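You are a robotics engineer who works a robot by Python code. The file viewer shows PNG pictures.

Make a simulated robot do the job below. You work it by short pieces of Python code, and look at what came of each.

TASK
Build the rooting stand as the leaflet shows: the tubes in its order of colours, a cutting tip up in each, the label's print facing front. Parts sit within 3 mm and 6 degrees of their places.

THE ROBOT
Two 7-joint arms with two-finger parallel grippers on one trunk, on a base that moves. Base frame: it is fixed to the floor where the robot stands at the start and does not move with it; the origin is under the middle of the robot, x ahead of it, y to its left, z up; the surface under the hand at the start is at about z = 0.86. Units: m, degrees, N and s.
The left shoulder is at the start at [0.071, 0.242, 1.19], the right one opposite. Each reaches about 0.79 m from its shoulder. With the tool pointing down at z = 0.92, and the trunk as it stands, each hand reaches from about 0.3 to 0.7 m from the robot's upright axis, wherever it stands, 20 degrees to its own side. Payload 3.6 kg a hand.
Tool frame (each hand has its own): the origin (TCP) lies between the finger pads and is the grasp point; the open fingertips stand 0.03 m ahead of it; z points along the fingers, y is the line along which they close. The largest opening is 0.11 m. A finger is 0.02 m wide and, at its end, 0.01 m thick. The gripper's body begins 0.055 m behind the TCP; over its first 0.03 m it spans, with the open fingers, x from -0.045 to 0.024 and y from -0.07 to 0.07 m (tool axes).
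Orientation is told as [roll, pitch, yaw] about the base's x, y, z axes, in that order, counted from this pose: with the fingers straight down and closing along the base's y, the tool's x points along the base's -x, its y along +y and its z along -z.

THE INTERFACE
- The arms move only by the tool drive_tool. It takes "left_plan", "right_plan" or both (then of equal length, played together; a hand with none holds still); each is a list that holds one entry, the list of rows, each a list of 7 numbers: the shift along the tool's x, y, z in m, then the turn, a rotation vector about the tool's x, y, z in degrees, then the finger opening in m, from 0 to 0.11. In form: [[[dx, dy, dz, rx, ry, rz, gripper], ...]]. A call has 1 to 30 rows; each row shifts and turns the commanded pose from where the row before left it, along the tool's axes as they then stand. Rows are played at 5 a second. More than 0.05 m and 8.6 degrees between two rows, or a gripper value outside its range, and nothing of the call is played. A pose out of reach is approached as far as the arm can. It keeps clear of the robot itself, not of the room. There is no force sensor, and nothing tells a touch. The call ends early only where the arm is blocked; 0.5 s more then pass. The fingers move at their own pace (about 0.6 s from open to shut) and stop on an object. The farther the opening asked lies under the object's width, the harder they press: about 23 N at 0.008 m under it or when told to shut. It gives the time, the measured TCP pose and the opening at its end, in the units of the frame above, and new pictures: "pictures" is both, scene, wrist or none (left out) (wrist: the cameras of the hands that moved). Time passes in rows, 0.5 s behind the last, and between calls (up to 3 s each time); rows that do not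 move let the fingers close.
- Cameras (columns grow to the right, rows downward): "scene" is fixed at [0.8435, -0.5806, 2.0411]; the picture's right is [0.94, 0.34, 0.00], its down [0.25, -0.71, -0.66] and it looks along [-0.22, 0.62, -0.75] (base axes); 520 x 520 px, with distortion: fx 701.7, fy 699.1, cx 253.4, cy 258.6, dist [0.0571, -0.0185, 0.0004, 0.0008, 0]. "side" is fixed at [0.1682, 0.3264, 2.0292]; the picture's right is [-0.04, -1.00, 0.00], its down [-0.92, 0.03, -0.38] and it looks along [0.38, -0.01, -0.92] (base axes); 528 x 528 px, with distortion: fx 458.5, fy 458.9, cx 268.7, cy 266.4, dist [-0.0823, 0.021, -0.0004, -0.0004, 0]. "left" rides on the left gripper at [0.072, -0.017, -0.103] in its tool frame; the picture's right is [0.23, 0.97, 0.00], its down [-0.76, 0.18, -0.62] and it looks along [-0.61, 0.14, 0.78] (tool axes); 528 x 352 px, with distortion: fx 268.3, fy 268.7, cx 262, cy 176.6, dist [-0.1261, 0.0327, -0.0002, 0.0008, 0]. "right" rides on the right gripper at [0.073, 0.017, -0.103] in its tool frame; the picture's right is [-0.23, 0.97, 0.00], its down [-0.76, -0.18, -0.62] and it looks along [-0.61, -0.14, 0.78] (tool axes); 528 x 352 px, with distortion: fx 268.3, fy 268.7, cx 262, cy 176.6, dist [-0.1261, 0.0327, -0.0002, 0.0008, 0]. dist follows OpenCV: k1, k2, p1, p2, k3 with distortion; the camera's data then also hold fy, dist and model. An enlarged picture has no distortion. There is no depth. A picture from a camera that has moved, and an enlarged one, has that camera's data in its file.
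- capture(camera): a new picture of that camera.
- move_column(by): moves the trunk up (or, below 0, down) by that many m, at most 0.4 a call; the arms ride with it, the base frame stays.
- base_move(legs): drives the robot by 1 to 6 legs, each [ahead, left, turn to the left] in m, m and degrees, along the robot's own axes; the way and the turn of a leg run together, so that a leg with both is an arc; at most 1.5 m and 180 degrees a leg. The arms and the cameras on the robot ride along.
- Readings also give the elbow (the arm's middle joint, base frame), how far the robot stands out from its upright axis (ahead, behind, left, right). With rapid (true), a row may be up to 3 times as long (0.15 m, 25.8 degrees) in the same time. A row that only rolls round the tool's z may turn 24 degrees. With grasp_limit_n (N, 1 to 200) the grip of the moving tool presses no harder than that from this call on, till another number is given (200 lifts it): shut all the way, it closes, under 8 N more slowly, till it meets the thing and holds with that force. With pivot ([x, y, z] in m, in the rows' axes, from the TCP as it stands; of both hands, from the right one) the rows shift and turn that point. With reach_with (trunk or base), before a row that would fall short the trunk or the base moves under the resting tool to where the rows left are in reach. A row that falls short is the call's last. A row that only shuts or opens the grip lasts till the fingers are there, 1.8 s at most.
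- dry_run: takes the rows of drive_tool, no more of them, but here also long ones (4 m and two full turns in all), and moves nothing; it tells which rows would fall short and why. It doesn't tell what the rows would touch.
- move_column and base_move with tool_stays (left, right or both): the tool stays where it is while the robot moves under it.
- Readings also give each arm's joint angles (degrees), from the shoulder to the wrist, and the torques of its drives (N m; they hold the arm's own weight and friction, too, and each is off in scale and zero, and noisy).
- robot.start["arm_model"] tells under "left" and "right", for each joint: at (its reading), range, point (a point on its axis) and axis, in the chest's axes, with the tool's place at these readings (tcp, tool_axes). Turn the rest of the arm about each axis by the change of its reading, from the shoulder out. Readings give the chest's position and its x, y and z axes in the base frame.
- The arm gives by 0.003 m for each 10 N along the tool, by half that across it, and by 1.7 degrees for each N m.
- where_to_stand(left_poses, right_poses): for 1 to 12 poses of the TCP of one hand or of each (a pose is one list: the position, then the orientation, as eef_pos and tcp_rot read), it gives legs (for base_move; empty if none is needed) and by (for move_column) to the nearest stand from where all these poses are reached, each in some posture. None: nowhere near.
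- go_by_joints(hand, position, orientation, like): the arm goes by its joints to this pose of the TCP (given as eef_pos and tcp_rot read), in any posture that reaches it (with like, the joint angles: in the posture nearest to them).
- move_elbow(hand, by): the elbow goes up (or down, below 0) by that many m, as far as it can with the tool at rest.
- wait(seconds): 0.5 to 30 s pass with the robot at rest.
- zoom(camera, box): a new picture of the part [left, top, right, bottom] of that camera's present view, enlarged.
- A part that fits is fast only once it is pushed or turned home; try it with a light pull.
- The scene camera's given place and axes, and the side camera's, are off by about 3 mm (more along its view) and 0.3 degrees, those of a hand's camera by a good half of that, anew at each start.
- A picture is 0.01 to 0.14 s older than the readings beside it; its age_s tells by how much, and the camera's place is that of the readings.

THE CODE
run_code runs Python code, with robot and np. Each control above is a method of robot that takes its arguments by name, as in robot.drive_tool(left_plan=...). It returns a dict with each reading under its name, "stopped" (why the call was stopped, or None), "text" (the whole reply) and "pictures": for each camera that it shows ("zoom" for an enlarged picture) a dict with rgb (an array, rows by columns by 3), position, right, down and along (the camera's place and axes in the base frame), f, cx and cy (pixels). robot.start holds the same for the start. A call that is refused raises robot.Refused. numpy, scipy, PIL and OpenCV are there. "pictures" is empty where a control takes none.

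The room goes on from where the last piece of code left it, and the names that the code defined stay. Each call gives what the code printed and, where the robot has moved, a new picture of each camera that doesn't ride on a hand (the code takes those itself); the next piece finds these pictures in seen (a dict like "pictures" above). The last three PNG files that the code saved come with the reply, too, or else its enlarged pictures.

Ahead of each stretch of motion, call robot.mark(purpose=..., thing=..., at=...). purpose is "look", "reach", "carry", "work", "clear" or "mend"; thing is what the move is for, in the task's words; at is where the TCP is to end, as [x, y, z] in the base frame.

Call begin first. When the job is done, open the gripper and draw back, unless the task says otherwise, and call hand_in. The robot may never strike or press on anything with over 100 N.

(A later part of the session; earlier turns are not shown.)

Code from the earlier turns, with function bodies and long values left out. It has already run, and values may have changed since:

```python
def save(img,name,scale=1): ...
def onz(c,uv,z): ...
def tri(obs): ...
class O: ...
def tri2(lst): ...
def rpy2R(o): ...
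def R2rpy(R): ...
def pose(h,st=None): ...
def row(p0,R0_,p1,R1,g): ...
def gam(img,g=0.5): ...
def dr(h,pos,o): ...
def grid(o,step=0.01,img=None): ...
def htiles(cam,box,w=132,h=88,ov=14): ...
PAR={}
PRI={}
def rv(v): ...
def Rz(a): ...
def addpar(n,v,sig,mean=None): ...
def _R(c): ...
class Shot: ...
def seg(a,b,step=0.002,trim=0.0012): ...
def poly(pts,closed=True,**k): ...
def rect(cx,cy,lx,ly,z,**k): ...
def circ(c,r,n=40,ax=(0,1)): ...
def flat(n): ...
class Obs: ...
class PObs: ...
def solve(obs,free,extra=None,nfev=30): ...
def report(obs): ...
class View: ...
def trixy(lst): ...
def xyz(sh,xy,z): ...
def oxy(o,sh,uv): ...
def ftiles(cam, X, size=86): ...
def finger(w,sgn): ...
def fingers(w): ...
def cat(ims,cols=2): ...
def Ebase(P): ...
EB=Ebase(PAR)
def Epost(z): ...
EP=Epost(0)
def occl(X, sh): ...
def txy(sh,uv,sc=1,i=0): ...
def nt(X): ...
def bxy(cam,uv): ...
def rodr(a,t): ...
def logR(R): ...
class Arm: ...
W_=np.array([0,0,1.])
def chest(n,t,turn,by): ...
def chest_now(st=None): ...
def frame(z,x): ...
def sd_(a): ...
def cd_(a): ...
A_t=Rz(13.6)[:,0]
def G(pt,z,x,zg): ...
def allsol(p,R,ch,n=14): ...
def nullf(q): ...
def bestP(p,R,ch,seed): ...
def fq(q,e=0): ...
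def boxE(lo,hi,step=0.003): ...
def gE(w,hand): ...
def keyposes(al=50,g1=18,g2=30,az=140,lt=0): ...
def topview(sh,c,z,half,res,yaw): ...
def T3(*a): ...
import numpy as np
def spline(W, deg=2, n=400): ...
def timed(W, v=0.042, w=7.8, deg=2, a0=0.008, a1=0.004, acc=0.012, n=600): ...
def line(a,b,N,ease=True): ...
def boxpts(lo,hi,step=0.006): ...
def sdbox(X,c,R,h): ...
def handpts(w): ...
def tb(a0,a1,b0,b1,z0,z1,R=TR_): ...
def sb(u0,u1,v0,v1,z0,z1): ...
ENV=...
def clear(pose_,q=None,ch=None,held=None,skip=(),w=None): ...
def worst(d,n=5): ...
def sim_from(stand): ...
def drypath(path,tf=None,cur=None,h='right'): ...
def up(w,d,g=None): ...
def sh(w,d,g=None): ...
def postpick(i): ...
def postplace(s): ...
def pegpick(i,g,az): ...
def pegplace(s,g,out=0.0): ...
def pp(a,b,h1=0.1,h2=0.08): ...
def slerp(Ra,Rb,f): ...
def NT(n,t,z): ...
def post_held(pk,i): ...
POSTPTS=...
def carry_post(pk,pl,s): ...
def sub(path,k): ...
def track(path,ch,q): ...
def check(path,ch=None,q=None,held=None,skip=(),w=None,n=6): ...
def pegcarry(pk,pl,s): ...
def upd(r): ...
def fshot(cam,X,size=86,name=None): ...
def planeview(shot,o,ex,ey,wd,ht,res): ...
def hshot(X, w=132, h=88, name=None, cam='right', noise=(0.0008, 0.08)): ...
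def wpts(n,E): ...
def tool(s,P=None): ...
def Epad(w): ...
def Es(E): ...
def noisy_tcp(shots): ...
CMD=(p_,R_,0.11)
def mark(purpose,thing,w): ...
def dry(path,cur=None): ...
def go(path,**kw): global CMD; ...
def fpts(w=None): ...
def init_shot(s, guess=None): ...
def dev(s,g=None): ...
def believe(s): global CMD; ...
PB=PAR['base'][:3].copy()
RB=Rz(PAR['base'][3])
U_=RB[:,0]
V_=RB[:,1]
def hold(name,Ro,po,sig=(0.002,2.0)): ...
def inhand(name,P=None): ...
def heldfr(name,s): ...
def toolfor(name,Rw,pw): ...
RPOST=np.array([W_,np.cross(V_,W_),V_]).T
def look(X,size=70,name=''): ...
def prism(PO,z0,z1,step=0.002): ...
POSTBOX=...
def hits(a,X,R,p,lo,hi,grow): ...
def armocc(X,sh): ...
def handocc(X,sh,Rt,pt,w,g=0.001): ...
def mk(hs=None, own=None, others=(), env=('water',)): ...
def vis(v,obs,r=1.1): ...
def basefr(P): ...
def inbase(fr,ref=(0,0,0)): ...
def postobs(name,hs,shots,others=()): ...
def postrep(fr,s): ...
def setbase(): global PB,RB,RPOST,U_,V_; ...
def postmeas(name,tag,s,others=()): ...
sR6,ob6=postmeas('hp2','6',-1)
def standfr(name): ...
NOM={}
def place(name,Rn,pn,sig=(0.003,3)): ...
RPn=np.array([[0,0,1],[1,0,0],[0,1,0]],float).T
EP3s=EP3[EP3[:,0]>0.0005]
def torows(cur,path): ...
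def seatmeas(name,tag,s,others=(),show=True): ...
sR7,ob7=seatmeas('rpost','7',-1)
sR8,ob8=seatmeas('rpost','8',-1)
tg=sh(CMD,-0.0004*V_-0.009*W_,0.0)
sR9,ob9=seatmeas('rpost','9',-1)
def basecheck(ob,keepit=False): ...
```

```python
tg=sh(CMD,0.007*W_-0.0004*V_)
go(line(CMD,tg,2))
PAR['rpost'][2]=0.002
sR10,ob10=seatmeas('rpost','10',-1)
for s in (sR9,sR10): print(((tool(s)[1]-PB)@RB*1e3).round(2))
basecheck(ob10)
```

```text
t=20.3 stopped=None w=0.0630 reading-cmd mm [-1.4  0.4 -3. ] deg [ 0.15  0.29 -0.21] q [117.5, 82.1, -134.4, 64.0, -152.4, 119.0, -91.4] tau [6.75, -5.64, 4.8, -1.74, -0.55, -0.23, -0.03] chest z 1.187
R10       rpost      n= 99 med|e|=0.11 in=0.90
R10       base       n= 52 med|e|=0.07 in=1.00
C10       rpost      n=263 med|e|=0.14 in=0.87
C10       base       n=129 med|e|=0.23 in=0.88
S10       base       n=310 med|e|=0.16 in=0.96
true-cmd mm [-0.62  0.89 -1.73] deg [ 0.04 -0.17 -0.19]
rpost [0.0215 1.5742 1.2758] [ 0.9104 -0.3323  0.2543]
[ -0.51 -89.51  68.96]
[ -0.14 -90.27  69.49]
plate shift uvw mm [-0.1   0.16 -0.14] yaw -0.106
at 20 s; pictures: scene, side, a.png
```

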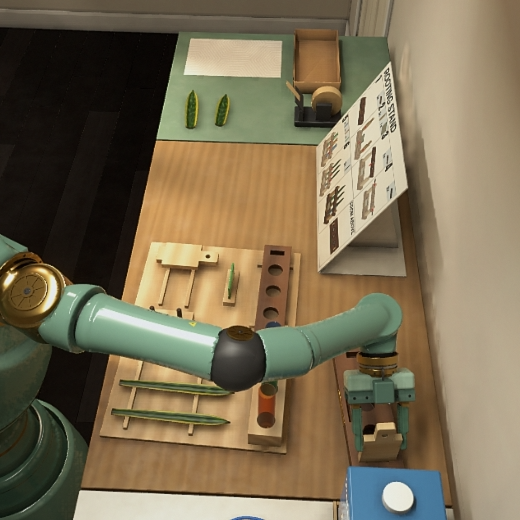

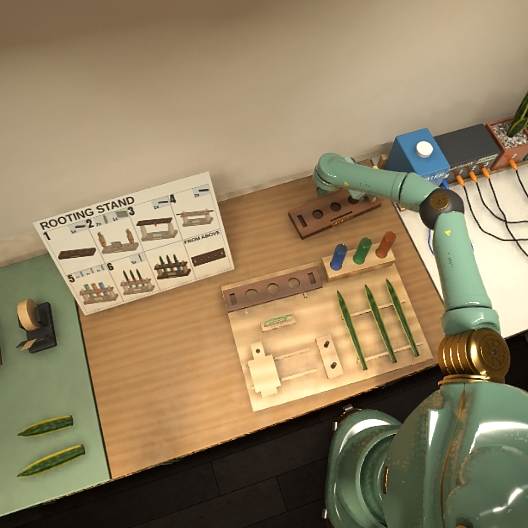

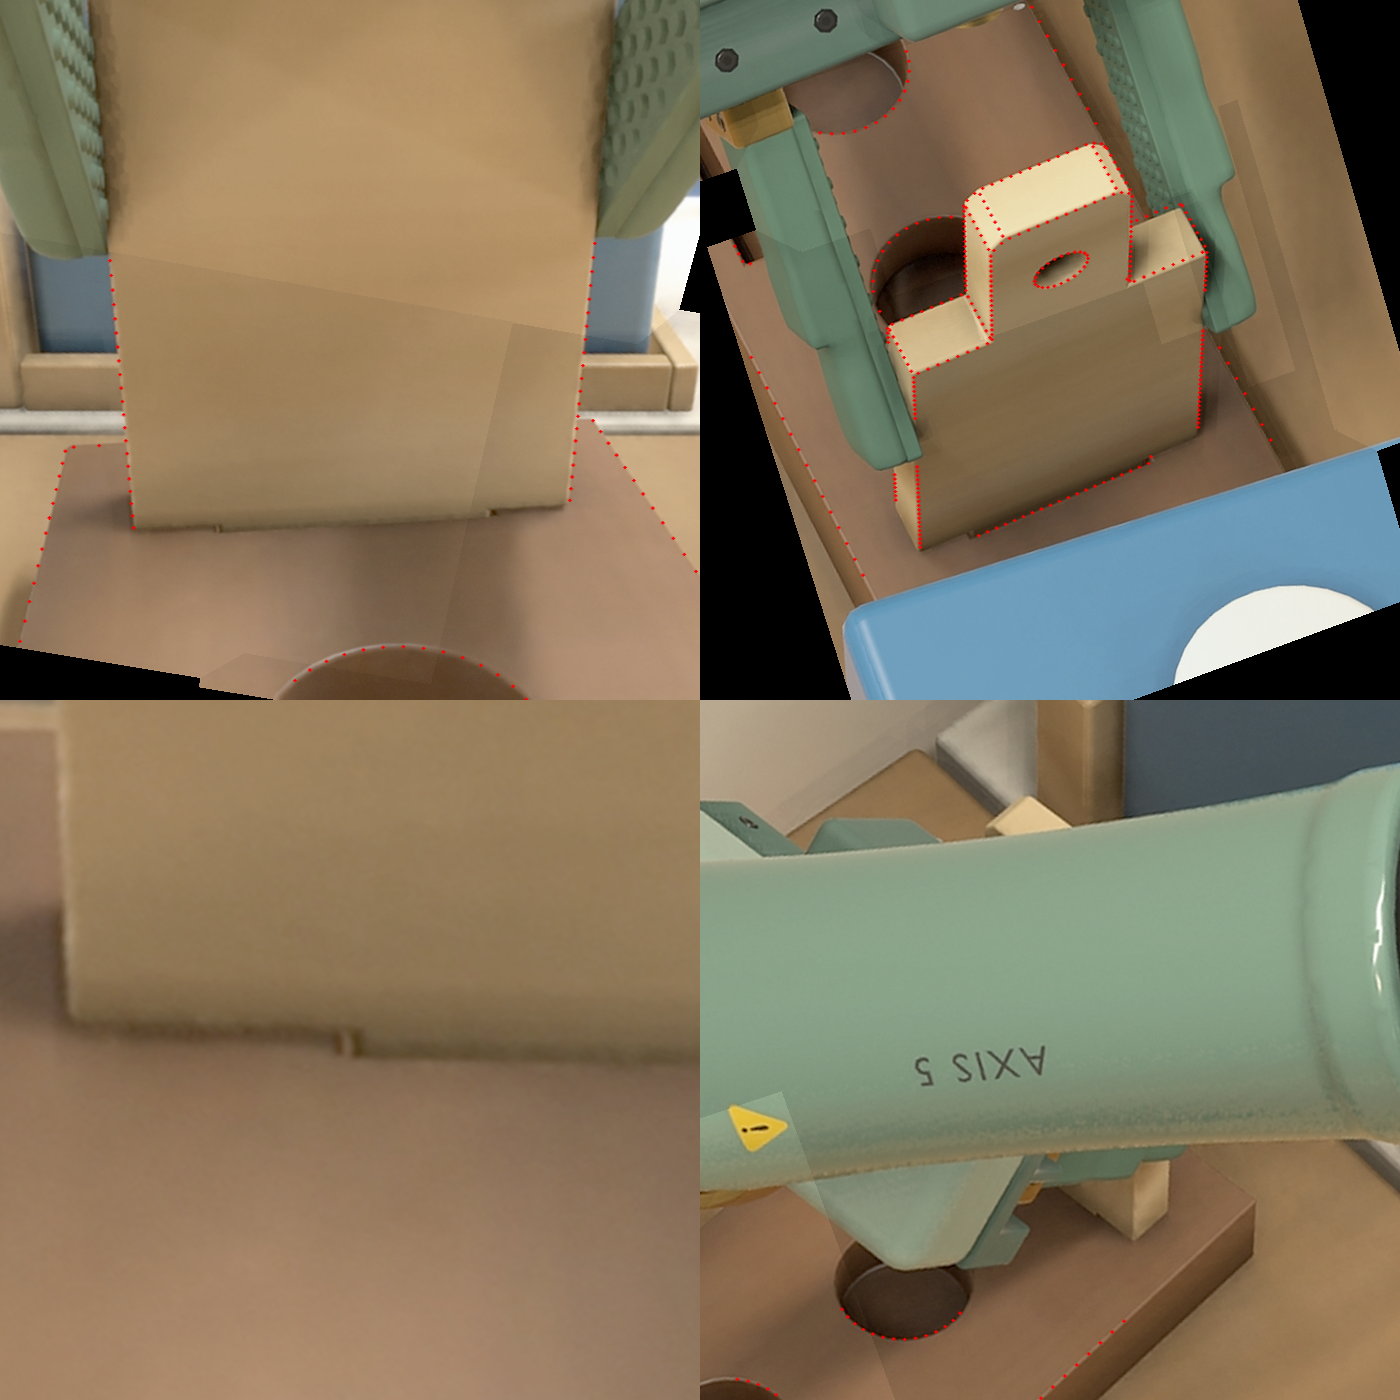

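```python
def rehold(name,fr,hs):
    R,p=tool(hs); Rw,pw=fr(PAR); hold(name,R.T@Rw,R.T@(pw-p))
rehold('hp2b',standfr('rpost'),sR10); believe(sR10)
SC=1+PAR['scale'][0]
pl=toolfor('hp2b',RPOST,PB-(0.108*SC-0.0002)*V_+0.0004*W_)+(0.0,)
print(((pl[0]-CMD[0])@RB*1e3).round(2),np.degrees(logR(pl[1]@CMD[1].T))@RB)
mark('carry','post',pl); go(line(CMD,pl,2))
NOM['rpost']=(RPn,np.array([0,-0.108*SC,0])); PAR['rpost'][:]=[0,0.0003,0.0007,0,0,0]
sR11,ob11=seatmeas('rpost','11',-1)
```

```text
[ 0.45  0.   -1.14] [-0.9104  0.3323 -0.2543]
t=21.1 stopped=None w=0.0630 reading-cmd mm [-0.9 -0.3 -0.4] deg [0.25 0.16 0.14] q [116.5, 81.3, -134.5, 63.1, -151.7, 118.8, -91.1] tau [6.81, -5.06, 3.39, -2.14, -0.96, -0.21, -0.07] chest z 1.1872
R11       rpost      n= 99 med|e|=0.08 in=0.90
R11       base       n= 54 med|e|=0.06 in=0.98
C11       rpost      n=266 med|e|=0.14 in=0.89
C11       base       n=130 med|e|=0.24 in=0.97
S11       base       n=307 med|e|=0.14 in=0.98
true-cmd mm [0.07 0.11 0.65] deg [ 0.34  0.03 -0.04]
rpost [0.2096 0.4483 0.9599] [ 0.357  -0.0696 -0.3587]
at 21 s; pictures: scene, side, a.png
```

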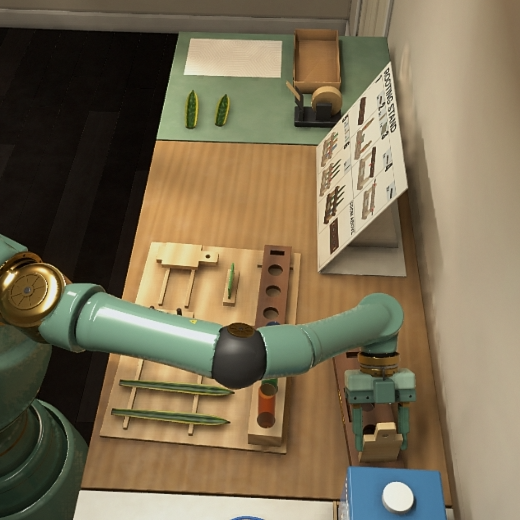

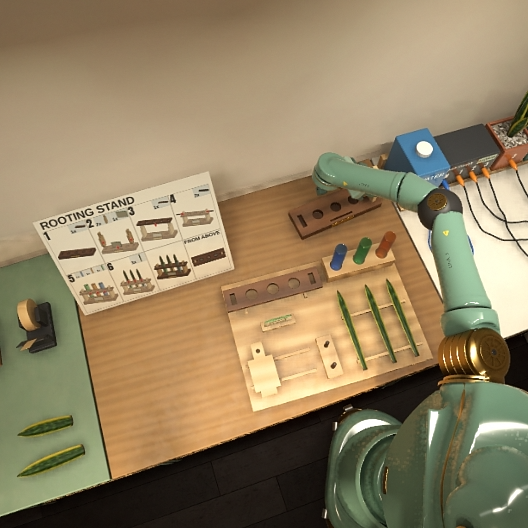

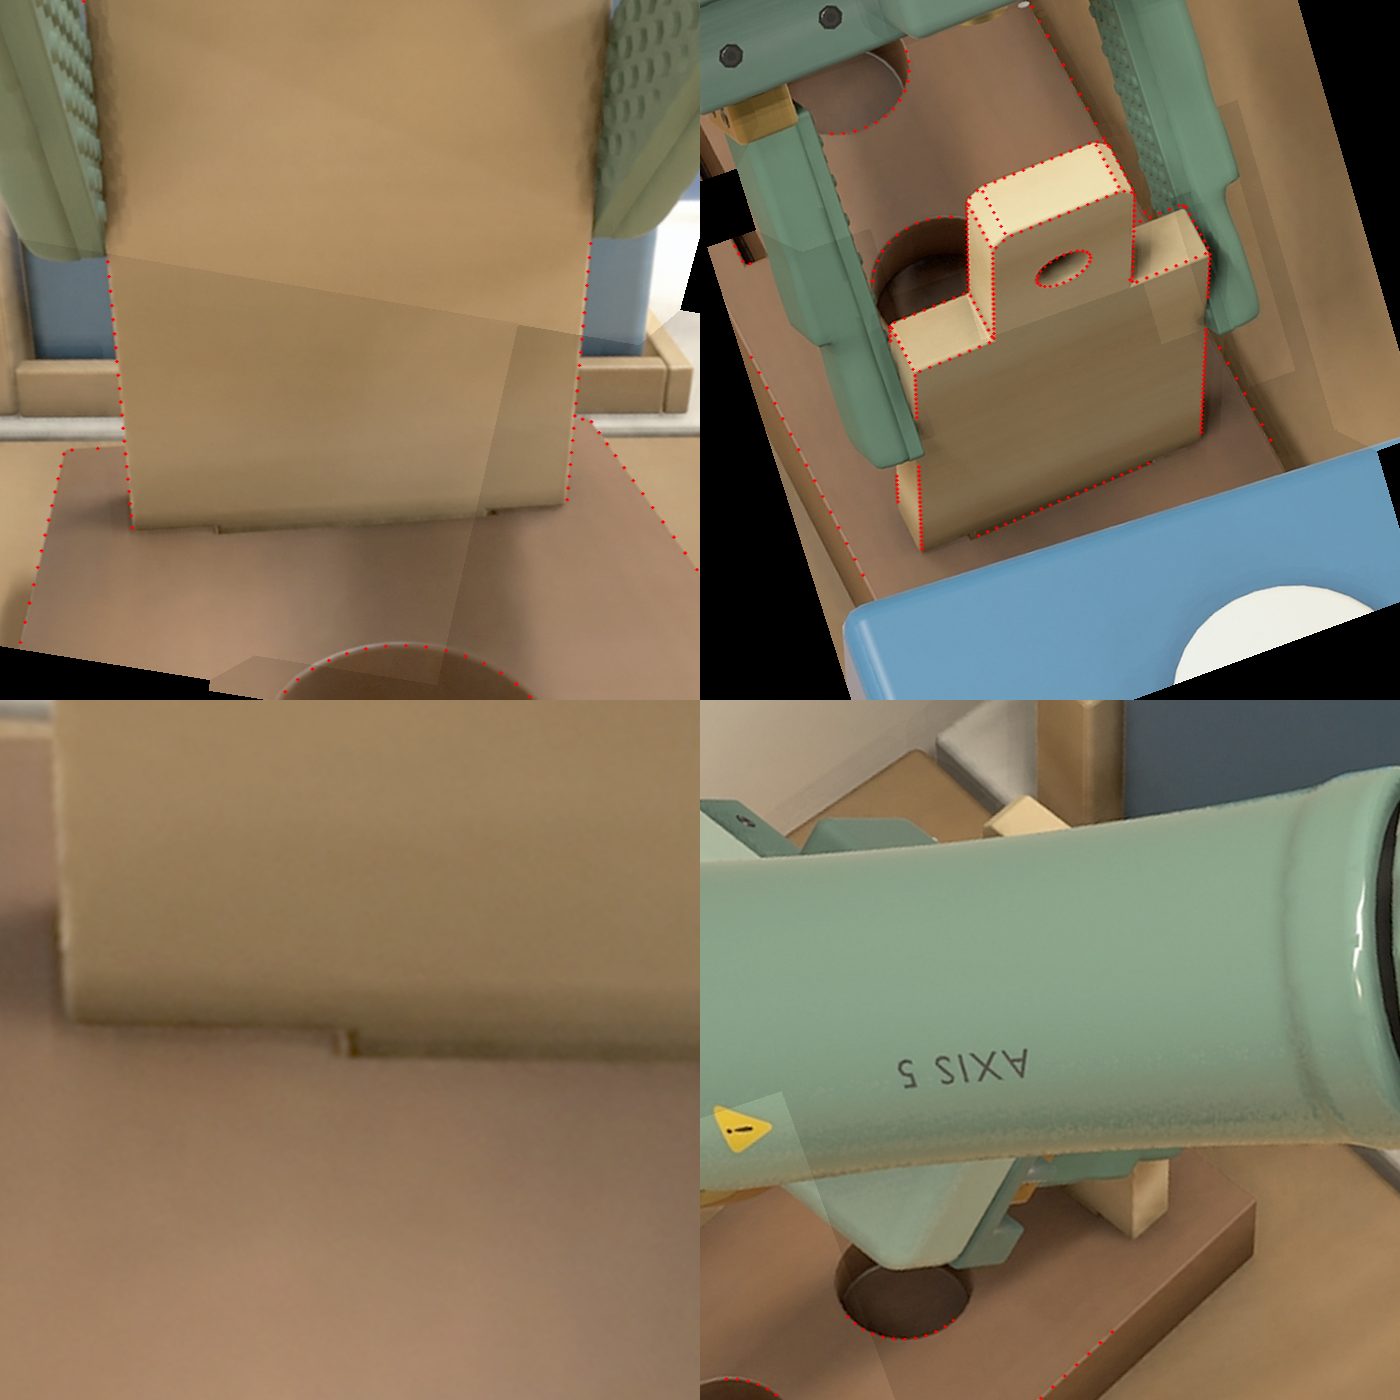

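```python
believe(sR11)
for k in ('post2','post2t'): ENV.pop(k)
ENV['rpost']=sb(-.032,.032,-.114,-.102,0,.081); ENV['rpostt']=sb(-.015,.015,-.114,-.102,.081,.121)
pk=postpick(1); pk=(pk[0],pk[1],0.08); pre=up(pk,0.035)
c0=(CMD[0],CMD[1],0.08); back=sh(c0,0.05*V_+0.025*W_)
mark('clear','post',back); 
Wp=[c0,back,(NT(0.76,0.0,1.02),slerp(c0[1],pre[1],0.15),0.08),(NT(0.52,0.18,1.04),slerp(c0[1],pre[1],0.75),0.08),up(pre,0.04),pre]
path=[c0]+timed(Wp,v=0.045,w=8.2)
check(path,n=8); print(dry(path))
```

```text
rows 25 | clear: finger/rpost 8@0, finger/post1 22@24, finger/rpostt 26@0, finger/blue 32@9, small/rpostt 32@0, body/rpostt 35@0, finger/stickB 38@24, finger/tray 41@24
   joints: min margin 8 (J5, row 3), max err 0.0000, end [  80   51  -84   84  -83   94 -119] m=52
every row is in reach
at 21 s; pictures: scene, side
```

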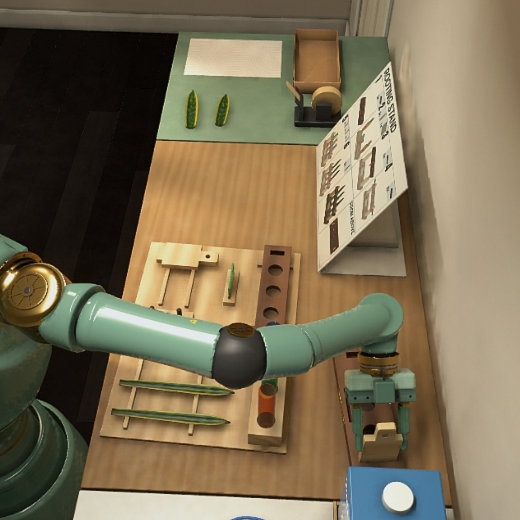

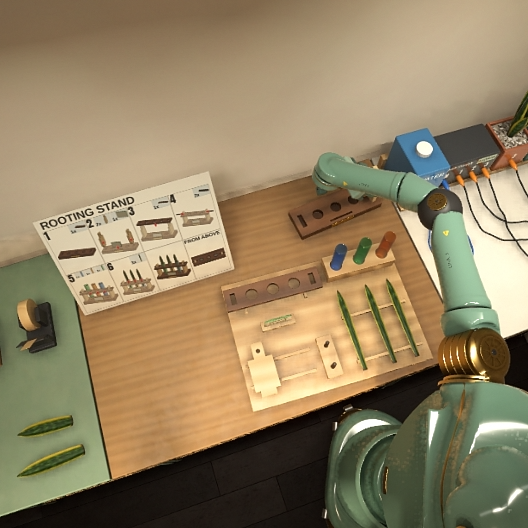

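```python
mark('clear','post',c0); go([c0])
mark('reach','post',pk); go(path[1:])
sR12=hshot(np.vstack([wpts('post1',EP),fpts()]),w=176,h=117,name='R12',noise=(0.001,0.1)); init_shot(sR12)
o12=[Obs(sR12,flat('post1'),Es(EP),name='post1',mask=occl)]
for rng_ in (0.003,0.0015,0.0007):
    for o in o12: o.search(rng_)
    solve(o12,['n_R12'],noisy_tcp([sR12]))
report(o12); print(dev(sR12))
save(View(sR12,PAR['post1'][:3]+0.04*A_t,0.08,700,up=A_t).gam().obs(o12).img,'b.png')
X=PB-0.108*V_
sS12,sC12=look([X+0.02*W_,X+0.09*W_,PB,PB+0.1*V_],name='12'); fr=standfr('rpost'); ob12=[]
for s_ in (sS12,sC12): ob12+=[Obs(s_,fr,Es(EP3s),name='rpost',mask=mk(sR12,(fr,POSTBOX))),Obs(s_,basefr,Es(EB),name='base',mask=mk(sR12,None,[(fr,POSTBOX)]))]
basecheck(ob12,True); setbase()
for rng_ in (0.002,0.001,0.0006):
    for o in ob12: o.search(rng_,thr=1.5)
    solve(ob12,['rpost'])
report(ob12); print(PAR['rpost'][:3]*1e3,np.degrees(PAR['rpost'][3:]))
save(cat([vis(View(s_,X+0.05*W_,0.07,800).gam(),ob12,0.8).img for s_ in (sS12,sC12)]),'a.png')
```

```text
t=21.7 stopped=None w=0.0801 reading-cmd mm [-0.3 -1.9 -0.7] deg [-0.67 -0.04  0.21] q [116.2, 81.0, -134.7, 62.9, -151.7, 118.8, -91.0] tau [7.1, -5.63, 4.04, -1.85, -0.66, -0.12, 0.01] chest z 1.1872
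t=27.1 stopped=None w=0.0801 reading-cmd mm [ 1.  -1.9 -0.7] deg [-0.55  0.18  0.2 ] q [79.6, 51.4, -83.0, 83.8, -83.2, 94.3, -119.3] tau [14.22, 2.42, 6.68, 1.25, 0.48, 0.1, 0.07] chest z 1.1901
R12       post1      n=123 med|e|=0.09 in=0.98
true-cmd mm [ 1.54 -1.13  0.55] deg [-0.53  0.21  0.2 ]
plate shift uvw mm [-0.23 -0.08 -0.03] yaw -0.078
S12       rpost      n=301 med|e|=0.10 in=0.82
S12       base       n=419 med|e|=0.15 in=0.99
C12       rpost      n=311 med|e|=0.12 in=0.92
C12       base       n=355 med|e|=0.13 in=0.90
[ 0.3573 -0.3505  0.3865] [ 0.0862 -0.0427 -0.835 ]
at 27 s; pictures: scene, side, b.png, a.png
```

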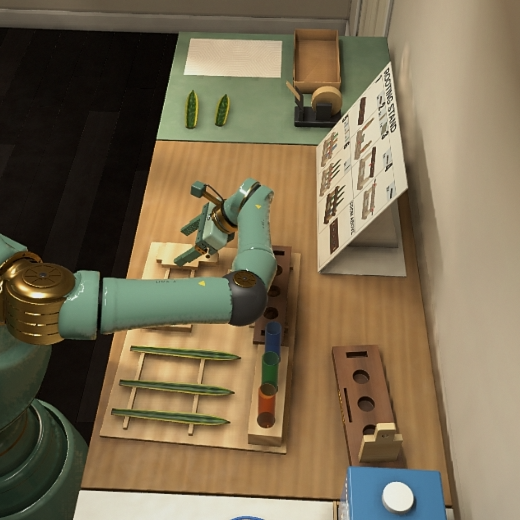

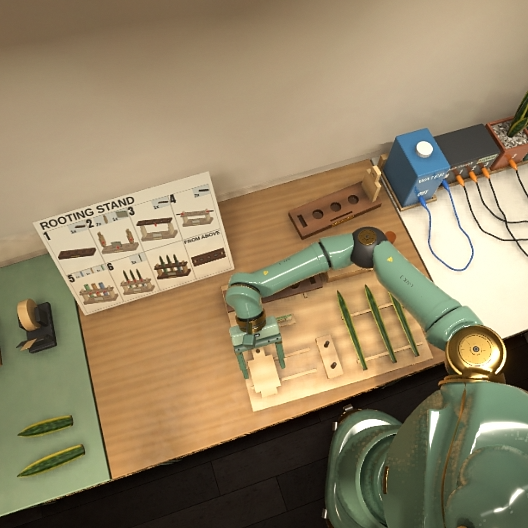

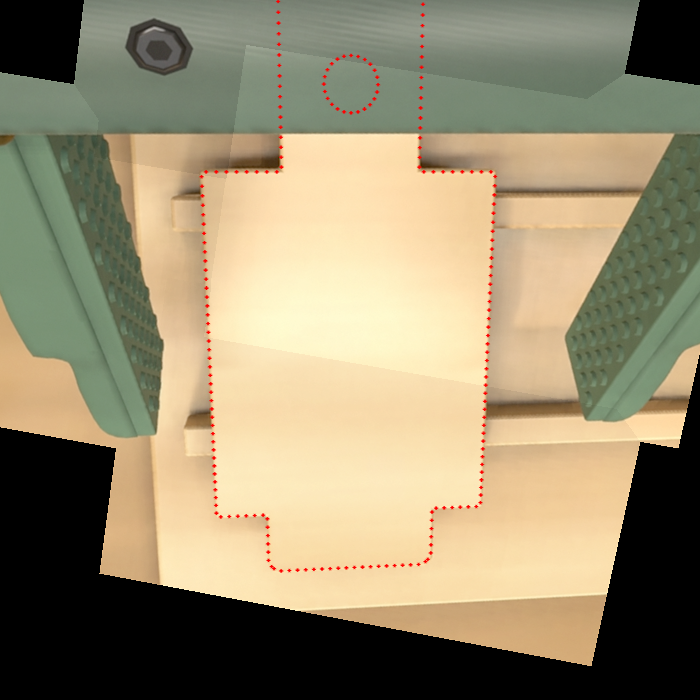

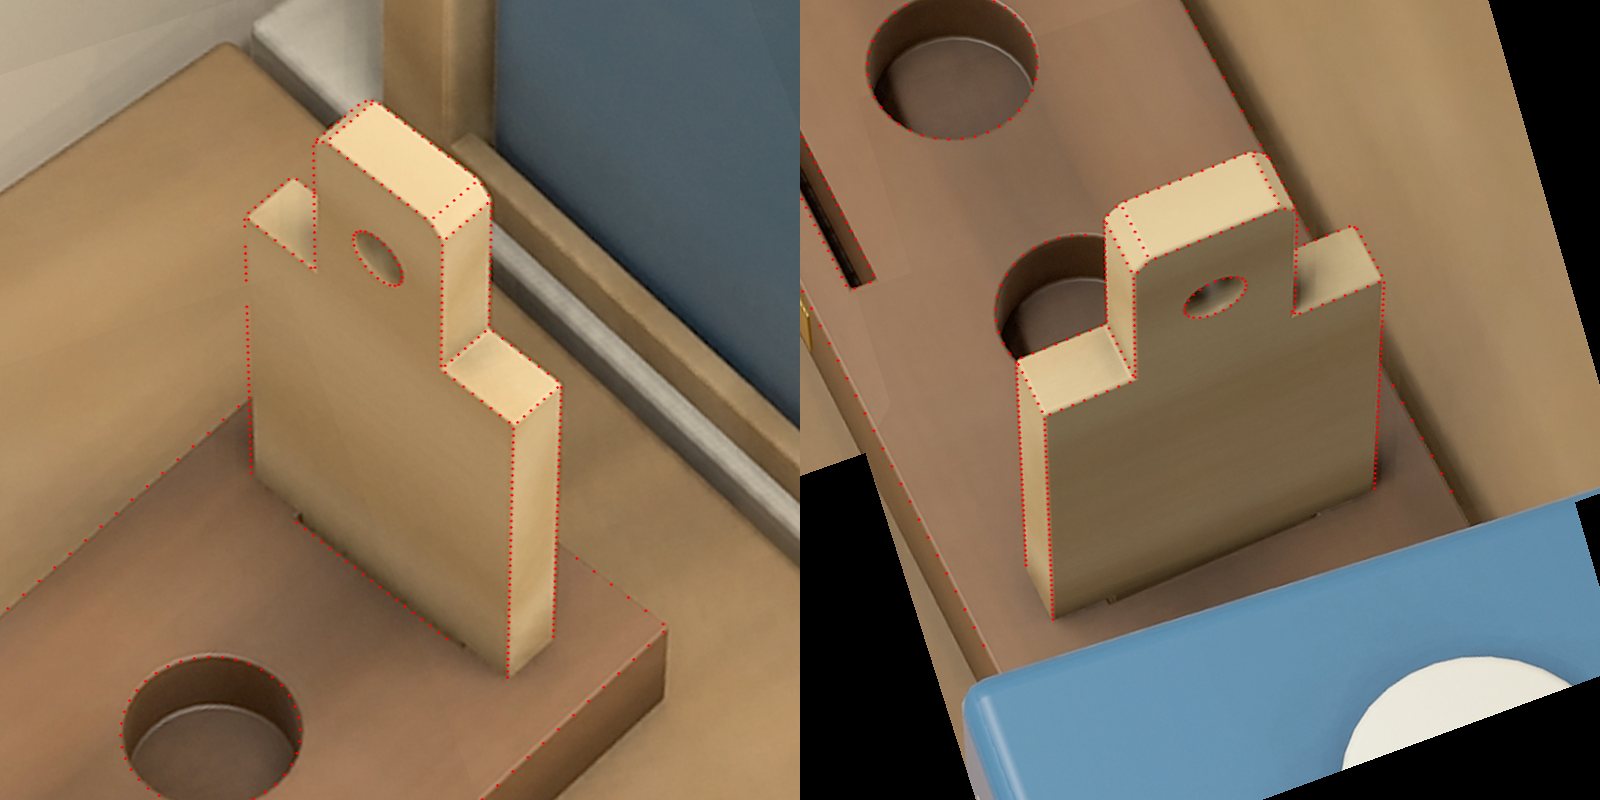

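```python
believe(sR12); pk=postpick(1); pk=(pk[0]+[0.0005,0,0],pk[1],0.08)
path=line(CMD,pk,4)+[pk,(pk[0],pk[1],0.0)]
check(path[:5],skip=('post1',))
go(path)
sR13=hshot(wpts('post1',EP),w=176,h=117,name='R13',noise=(0.001,0.1)); init_shot(sR13)
hold('hp1',*post_held(pk,1),sig=(0.002,0.3))
o13=Obs(sR13,heldfr('hp1',sR13),Es(Epost(0.006)),name='held',mask=occl)
for rng_ in (0.003,0.001,0.0006):
    o13.search(rng_); solve([o13],['hp1'])
report([o13]); print(PAR['hp1'][:3]*1e3,np.degrees(PAR['hp1'][3:]))
save(View(sR13,PAR['post1'][:3]+0.04*A_t,0.08,800,up=A_t).gam().obs([o13]).img,'a.png')
pl=toolfor('hp1',RPOST,PB+0.108*SC*V_)+(0.0,); hv=up(pl,0.021); Ro,po=inhand('hp1')
Wp=[CMD,up(CMD,0.06),(NT(0.56,0.15,1.04),slerp(CMD[1],pl[1],0.55),0.0),(hv[0]+0.06*W_-0.02*U_,pl[1],0.0),up(hv,0.015),hv]
path=timed(Wp,a1=0.003)
check(path,held=POSTPTS@Ro.T+po,skip=('post1','post1t','stickA','stickB','tray','table'),w=0.063,n=12); print(dry(path+[pl]))
```

```text
rows 5 | clear: finger/tray 6@3, finger/stickB 11@3, finger/table 12@3, finger/stickA 19@3, small/label 22@3, finger/post1t 27@3
   joints: min margin 50 (J7, row 3), max err 0.0000, end [  75   49  -83   80  -84   92 -122] m=50
t=29.0 stopped=None w=0.0636 reading-cmd mm [-0.4  0.  -2.9] deg [-0.11 -0.13  0.24] q [75.9, 49.5, -83.6, 80.6, -83.5, 91.2, -121.7] tau [13.34, 2.49, 5.63, 0.63, 0.31, -0.05, -0.06] chest z 1.1901
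R13       held       n= 84 med|e|=0.09 in=0.98
[ 1.4252 -0.0505 -1.0683] [-0.0091 -0.2687  0.0528]
rows 22 | clear: held/plate 8@21, small/label 26@0, held/holder 29@0, held/label 34@2, body/label 41@0, wrist/leaflet 43@21, small/holder 43@0, arm/leaflet 45@21, arm/blue 48@0, cam/leaflet 51@21, finger/plate 55@21, finger/label 55@0
   joints: min margin 14 (J3, row 16), max err 0.0000, end [ 102   49 -126   41 -140  127  -92] m=20
every row is in reach
at 29 s; pictures: scene, side, a.png
```

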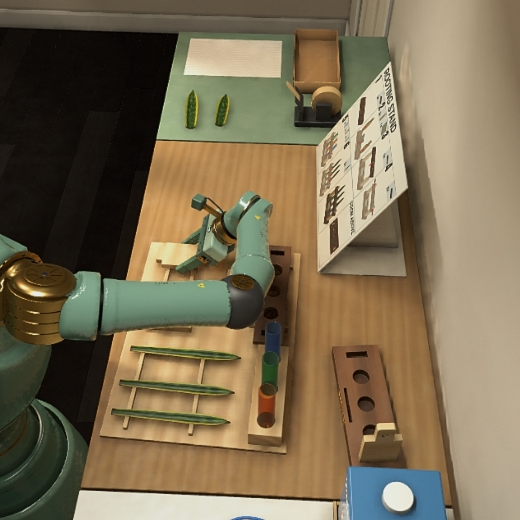

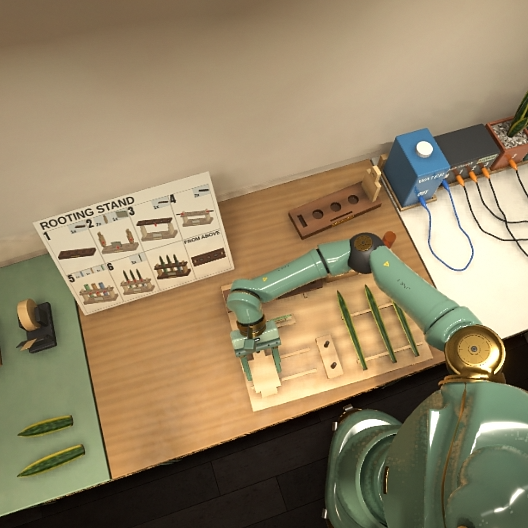

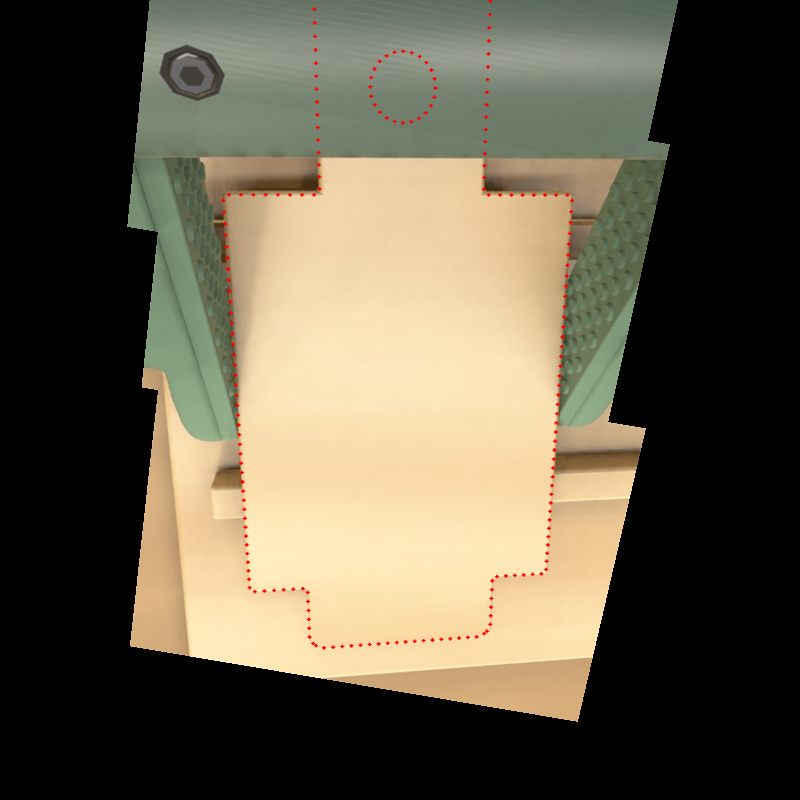

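```python
hv=up(pl,0.023)
Wp=[CMD,up(CMD,0.06),(NT(0.56,0.15,1.04),slerp(CMD[1],pl[1],0.55),0.0),(hv[0]+0.06*W_-0.02*U_,pl[1],0.0),up(hv,0.015),hv]
path=timed(Wp,a1=0.003)
mark('carry','post',pl); go(path)
for k in ('post1','post1t'): ENV.pop(k)
PRI['hp1']=(PAR['hp1'].copy(),np.array([0.002]*3+[np.radians(1.0)]*3))
def postrep(fr,s):
    R,p=inbase(fr,(-0.015,0,0)); Rn=RB.T@RPOST
    print('tenon end (u,v,w) mm',((p-[0,s*0.108*SC,0])*1e3).round(2),'tilt about u,v,w',np.degrees(logR(R@Rn.T)).round(2))
sR14,ob14=postmeas('hp1','14',1)
```

```text
t=33.9 stopped=None w=0.0636 reading-cmd mm [-1.3 -2.6 -2.6] deg [ 0.24  0.29 -0.16] q [103.3, 50.2, -127.9, 43.4, -138.2, 127.0, -89.9] tau [14.68, -0.67, 2.82, -2.44, -0.6, -0.19, -0.05] chest z 1.1901
R14       held       n=167 med|e|=0.15 in=0.87
R14       base       n= 87 med|e|=0.05 in=0.93
C14       held       n=339 med|e|=0.15 in=0.87
C14       base       n=107 med|e|=0.12 in=1.00
S14       held       n= 13 med|e|=0.06 in=1.00
S14       base       n= 13 med|e|=0.09 in=1.00
true-cmd mm [-1.67 -1.71 -2.4 ] deg [ 0.3   0.31 -0.15]
in hand [ 1.6503 -0.1748 -1.5621] [-0.3583  0.0738 -0.3832]
tenon end (u,v,w) mm [-2.62  0.46  5.67] tilt about u,v,w [0.74 0.23 0.41]
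at 34 s; pictures: scene, side, a.png
```

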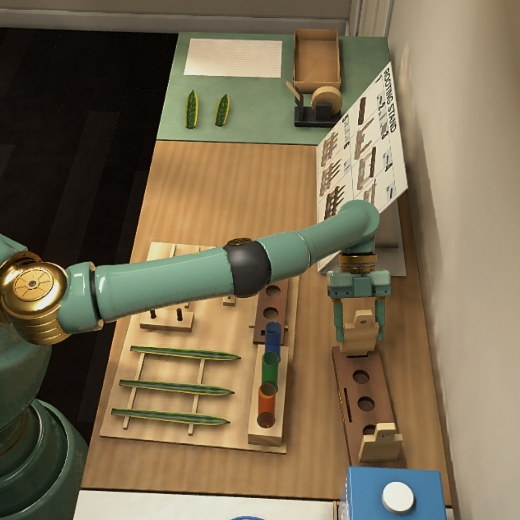

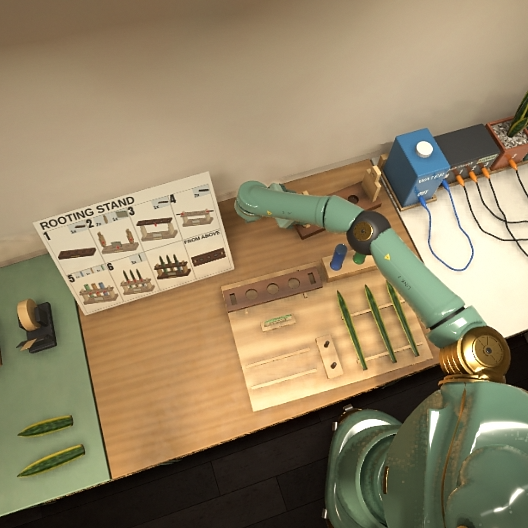

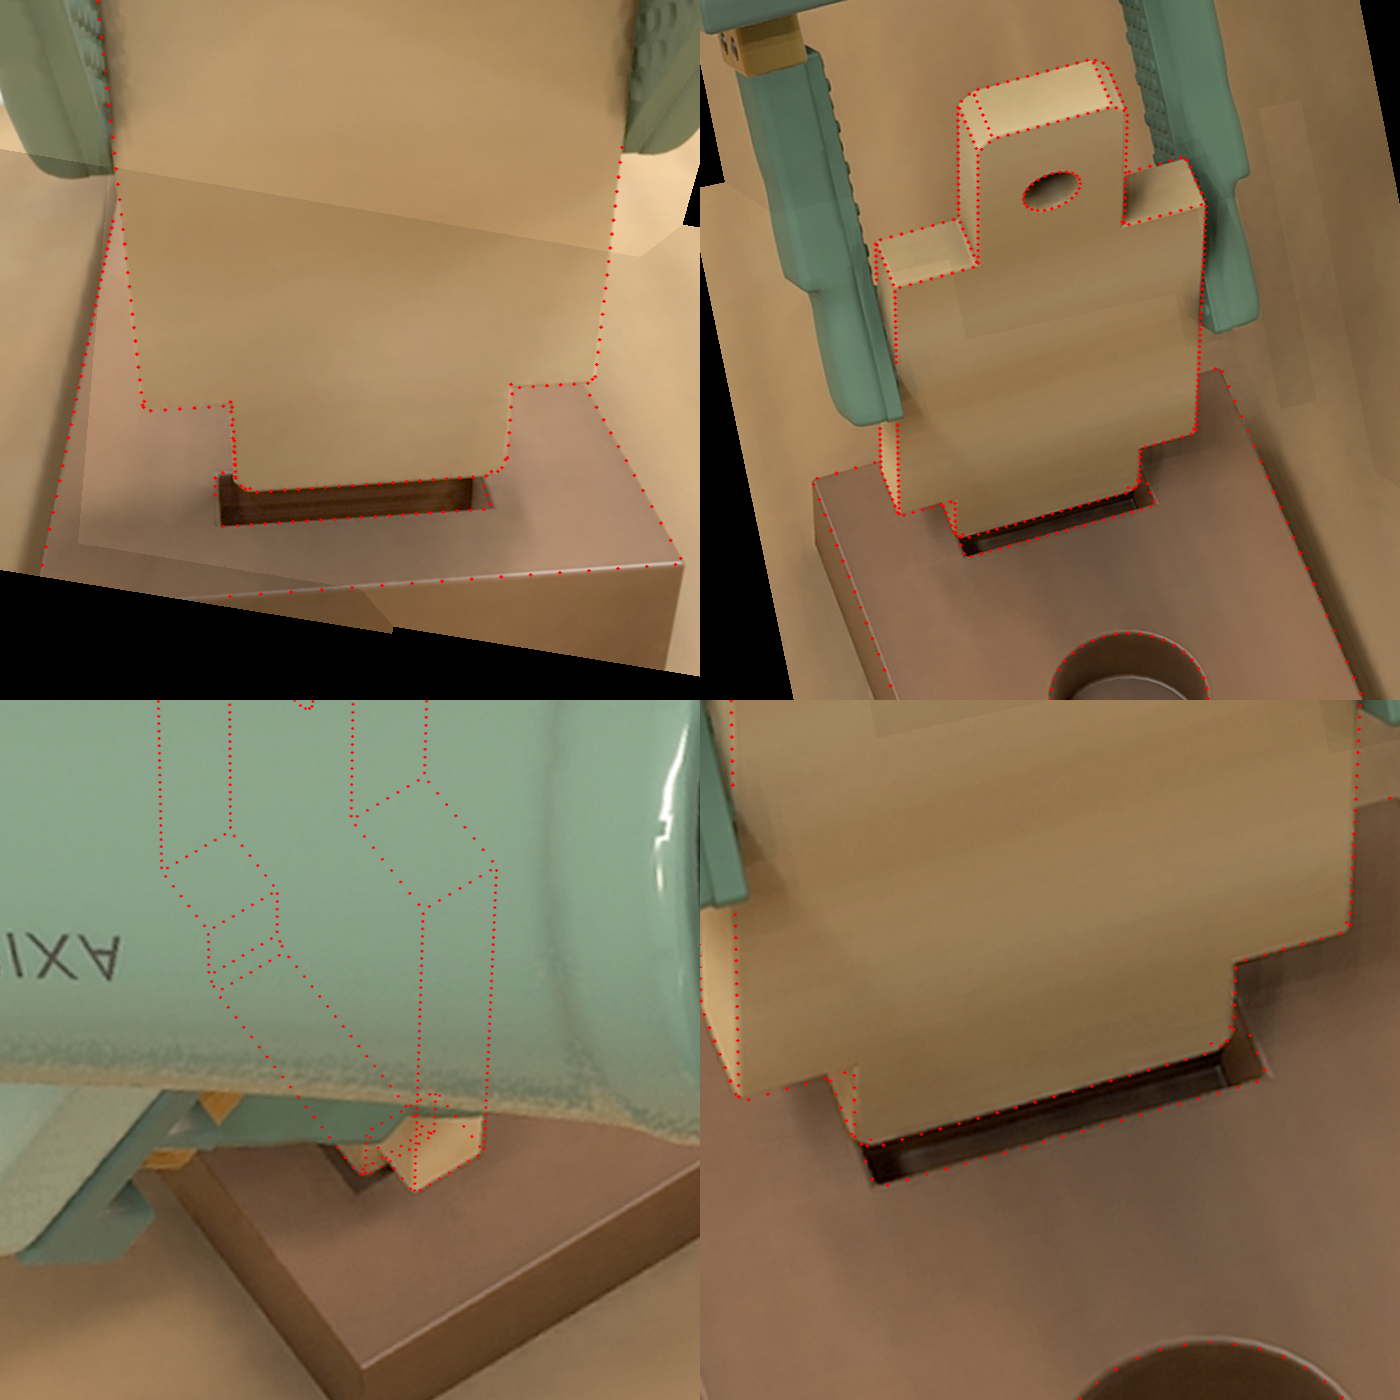

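```python
believe(sR14)
pl=toolfor('hp1',RPOST,PB+(0.108*SC-0.0001)*V_)+(0.0,)
go(line(CMD,up(pl,0.017),2))
sR15,ob15=postmeas('hp1','15',1)
```

```text
t=34.8 stopped=None w=0.0636 reading-cmd mm [0.3 0.7 1.2] deg [-0.14 -0.26 -0.09] q [101.6, 48.4, -128.1, 40.1, -137.9, 126.9, -90.6] tau [15.01, -0.52, 2.66, -2.81, -0.65, -0.23, 0.08] chest z 1.1901
R15       held       n=181 med|e|=0.12 in=0.91
R15       base       n= 82 med|e|=0.04 in=0.98
C15       held       n=337 med|e|=0.15 in=0.85
C15       base       n=108 med|e|=0.12 in=1.00
S15       held       n= 32 med|e|=0.14 in=0.91
S15       base       n= 18 med|e|=0.03 in=1.00
true-cmd mm [-0.43  0.52  0.56] deg [-0.25 -0.29 -0.08]
in hand [ 1.612  -0.1137 -1.7264] [-0.1384  0.1722 -0.1533]
tenon end (u,v,w) mm [0.05 0.29 2.79] tilt about u,v,w [-0.25 -0.17 -0.4 ]
at 35 s; pictures: scene, side, a.png
```

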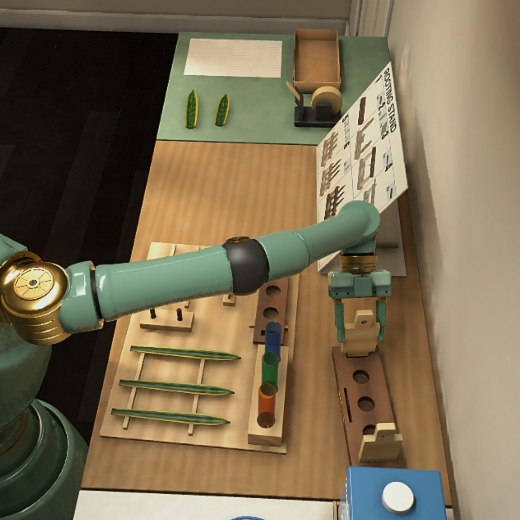

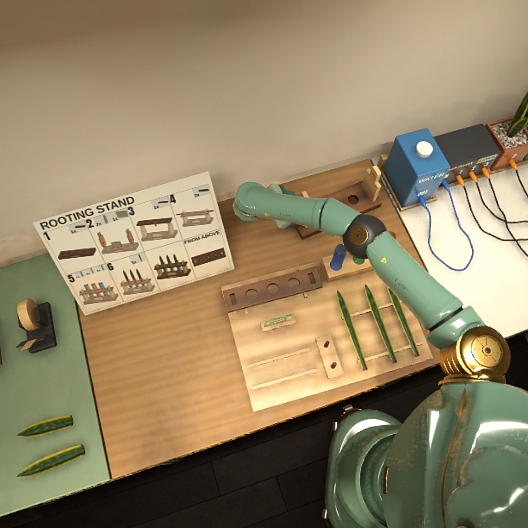

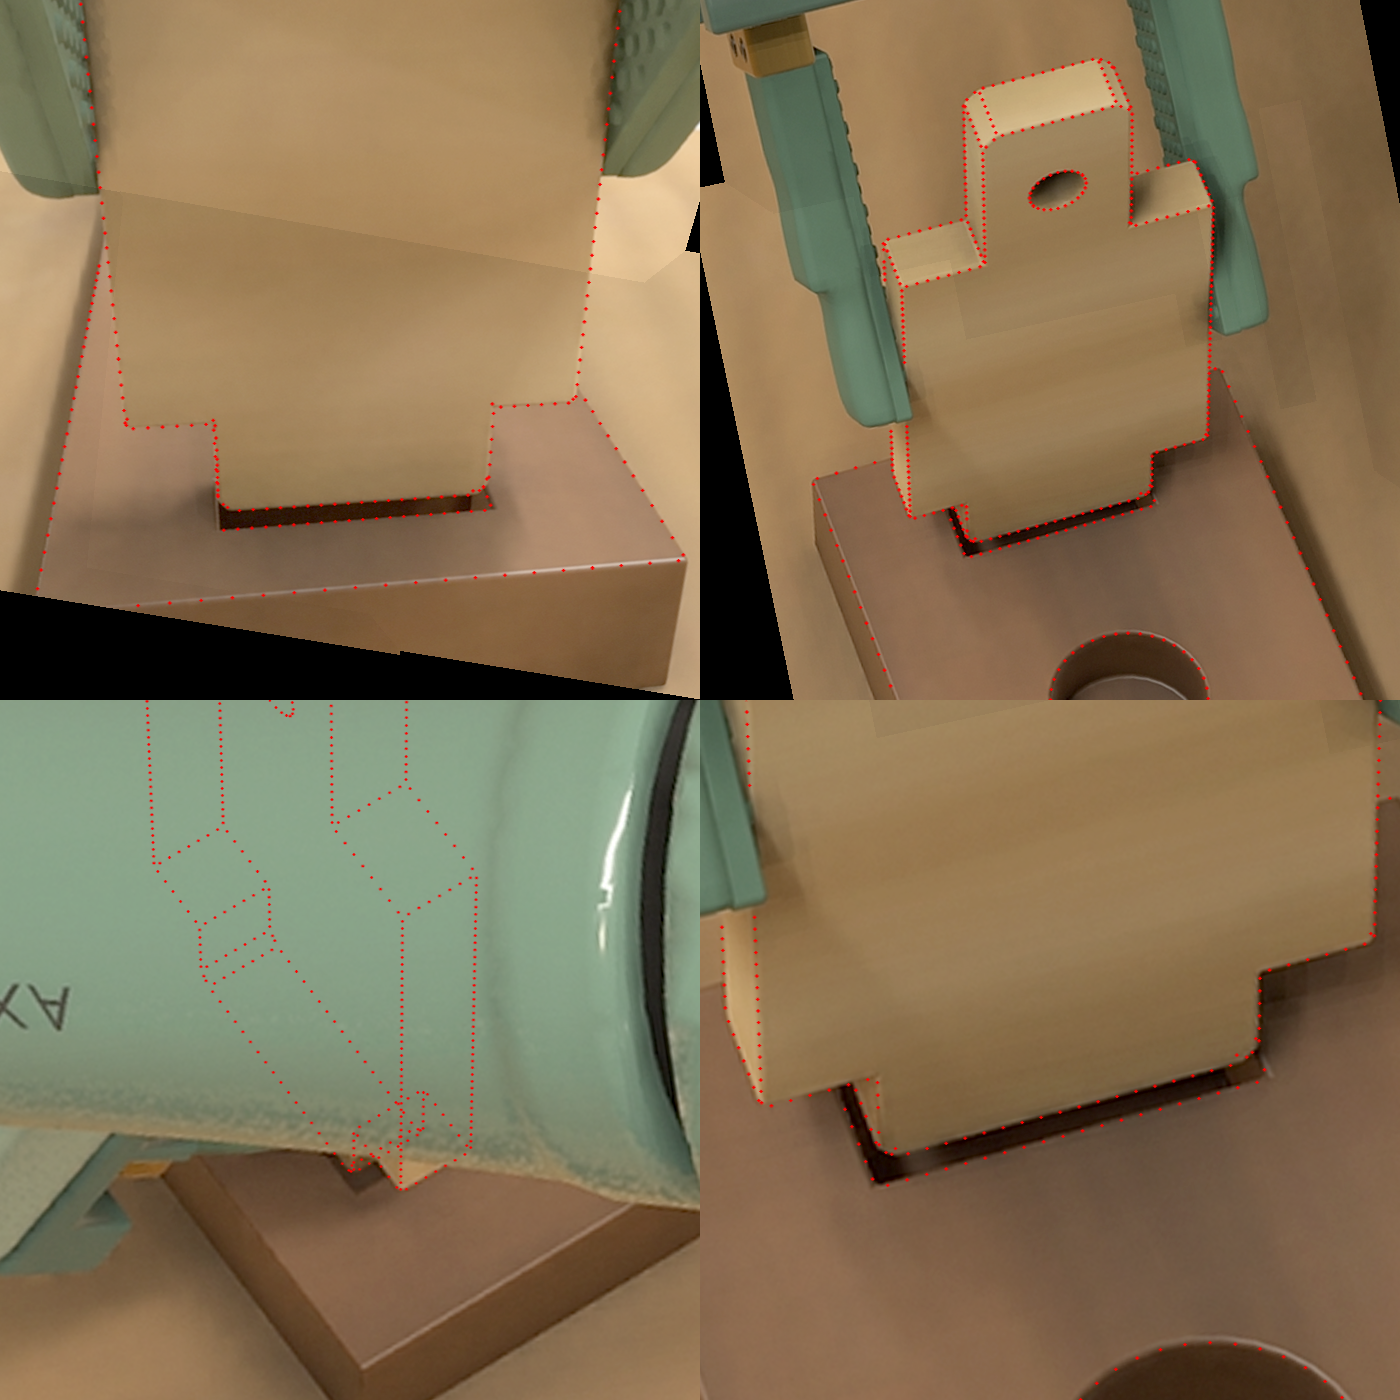

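```python
believe(sR15)
pl=toolfor('hp1',RPOST,PB+(0.108*SC)*V_)+(0.0,)
go([up(pl,0.016),up(pl,0.0135),up(pl,0.0105)])
sR16,ob16=postmeas('hp1','16',1)
```

```text
t=35.9 stopped=None w=0.0636 reading-cmd mm [ 0.2 -0.  -0.6] deg [ 0.18  0.01 -0.15] q [100.7, 48.7, -127.2, 40.3, -137.4, 125.4, -89.6] tau [14.75, 0.16, 2.67, -2.74, -0.75, -0.25, 0.0] chest z 1.19
R16       held       n=160 med|e|=0.16 in=0.79
R16       base       n= 68 med|e|=0.05 in=0.99
C16       held       n=328 med|e|=0.17 in=0.82
C16       base       n= 84 med|e|=0.11 in=0.98
S16       held       n= 30 med|e|=0.12 in=0.93
S16       base       n= 18 med|e|=0.04 in=1.00
true-cmd mm [0.11 0.16 0.15] deg [ 0.25 -0.02  0.05]
in hand [ 1.6216 -0.1046 -1.5346] [-0.1337  0.0466 -0.1583]
tenon end (u,v,w) mm [ 0.32  0.14 -4.55] tilt about u,v,w [ 0.1  -0.1   0.05]
at 36 s; pictures: scene, side, a.png
```

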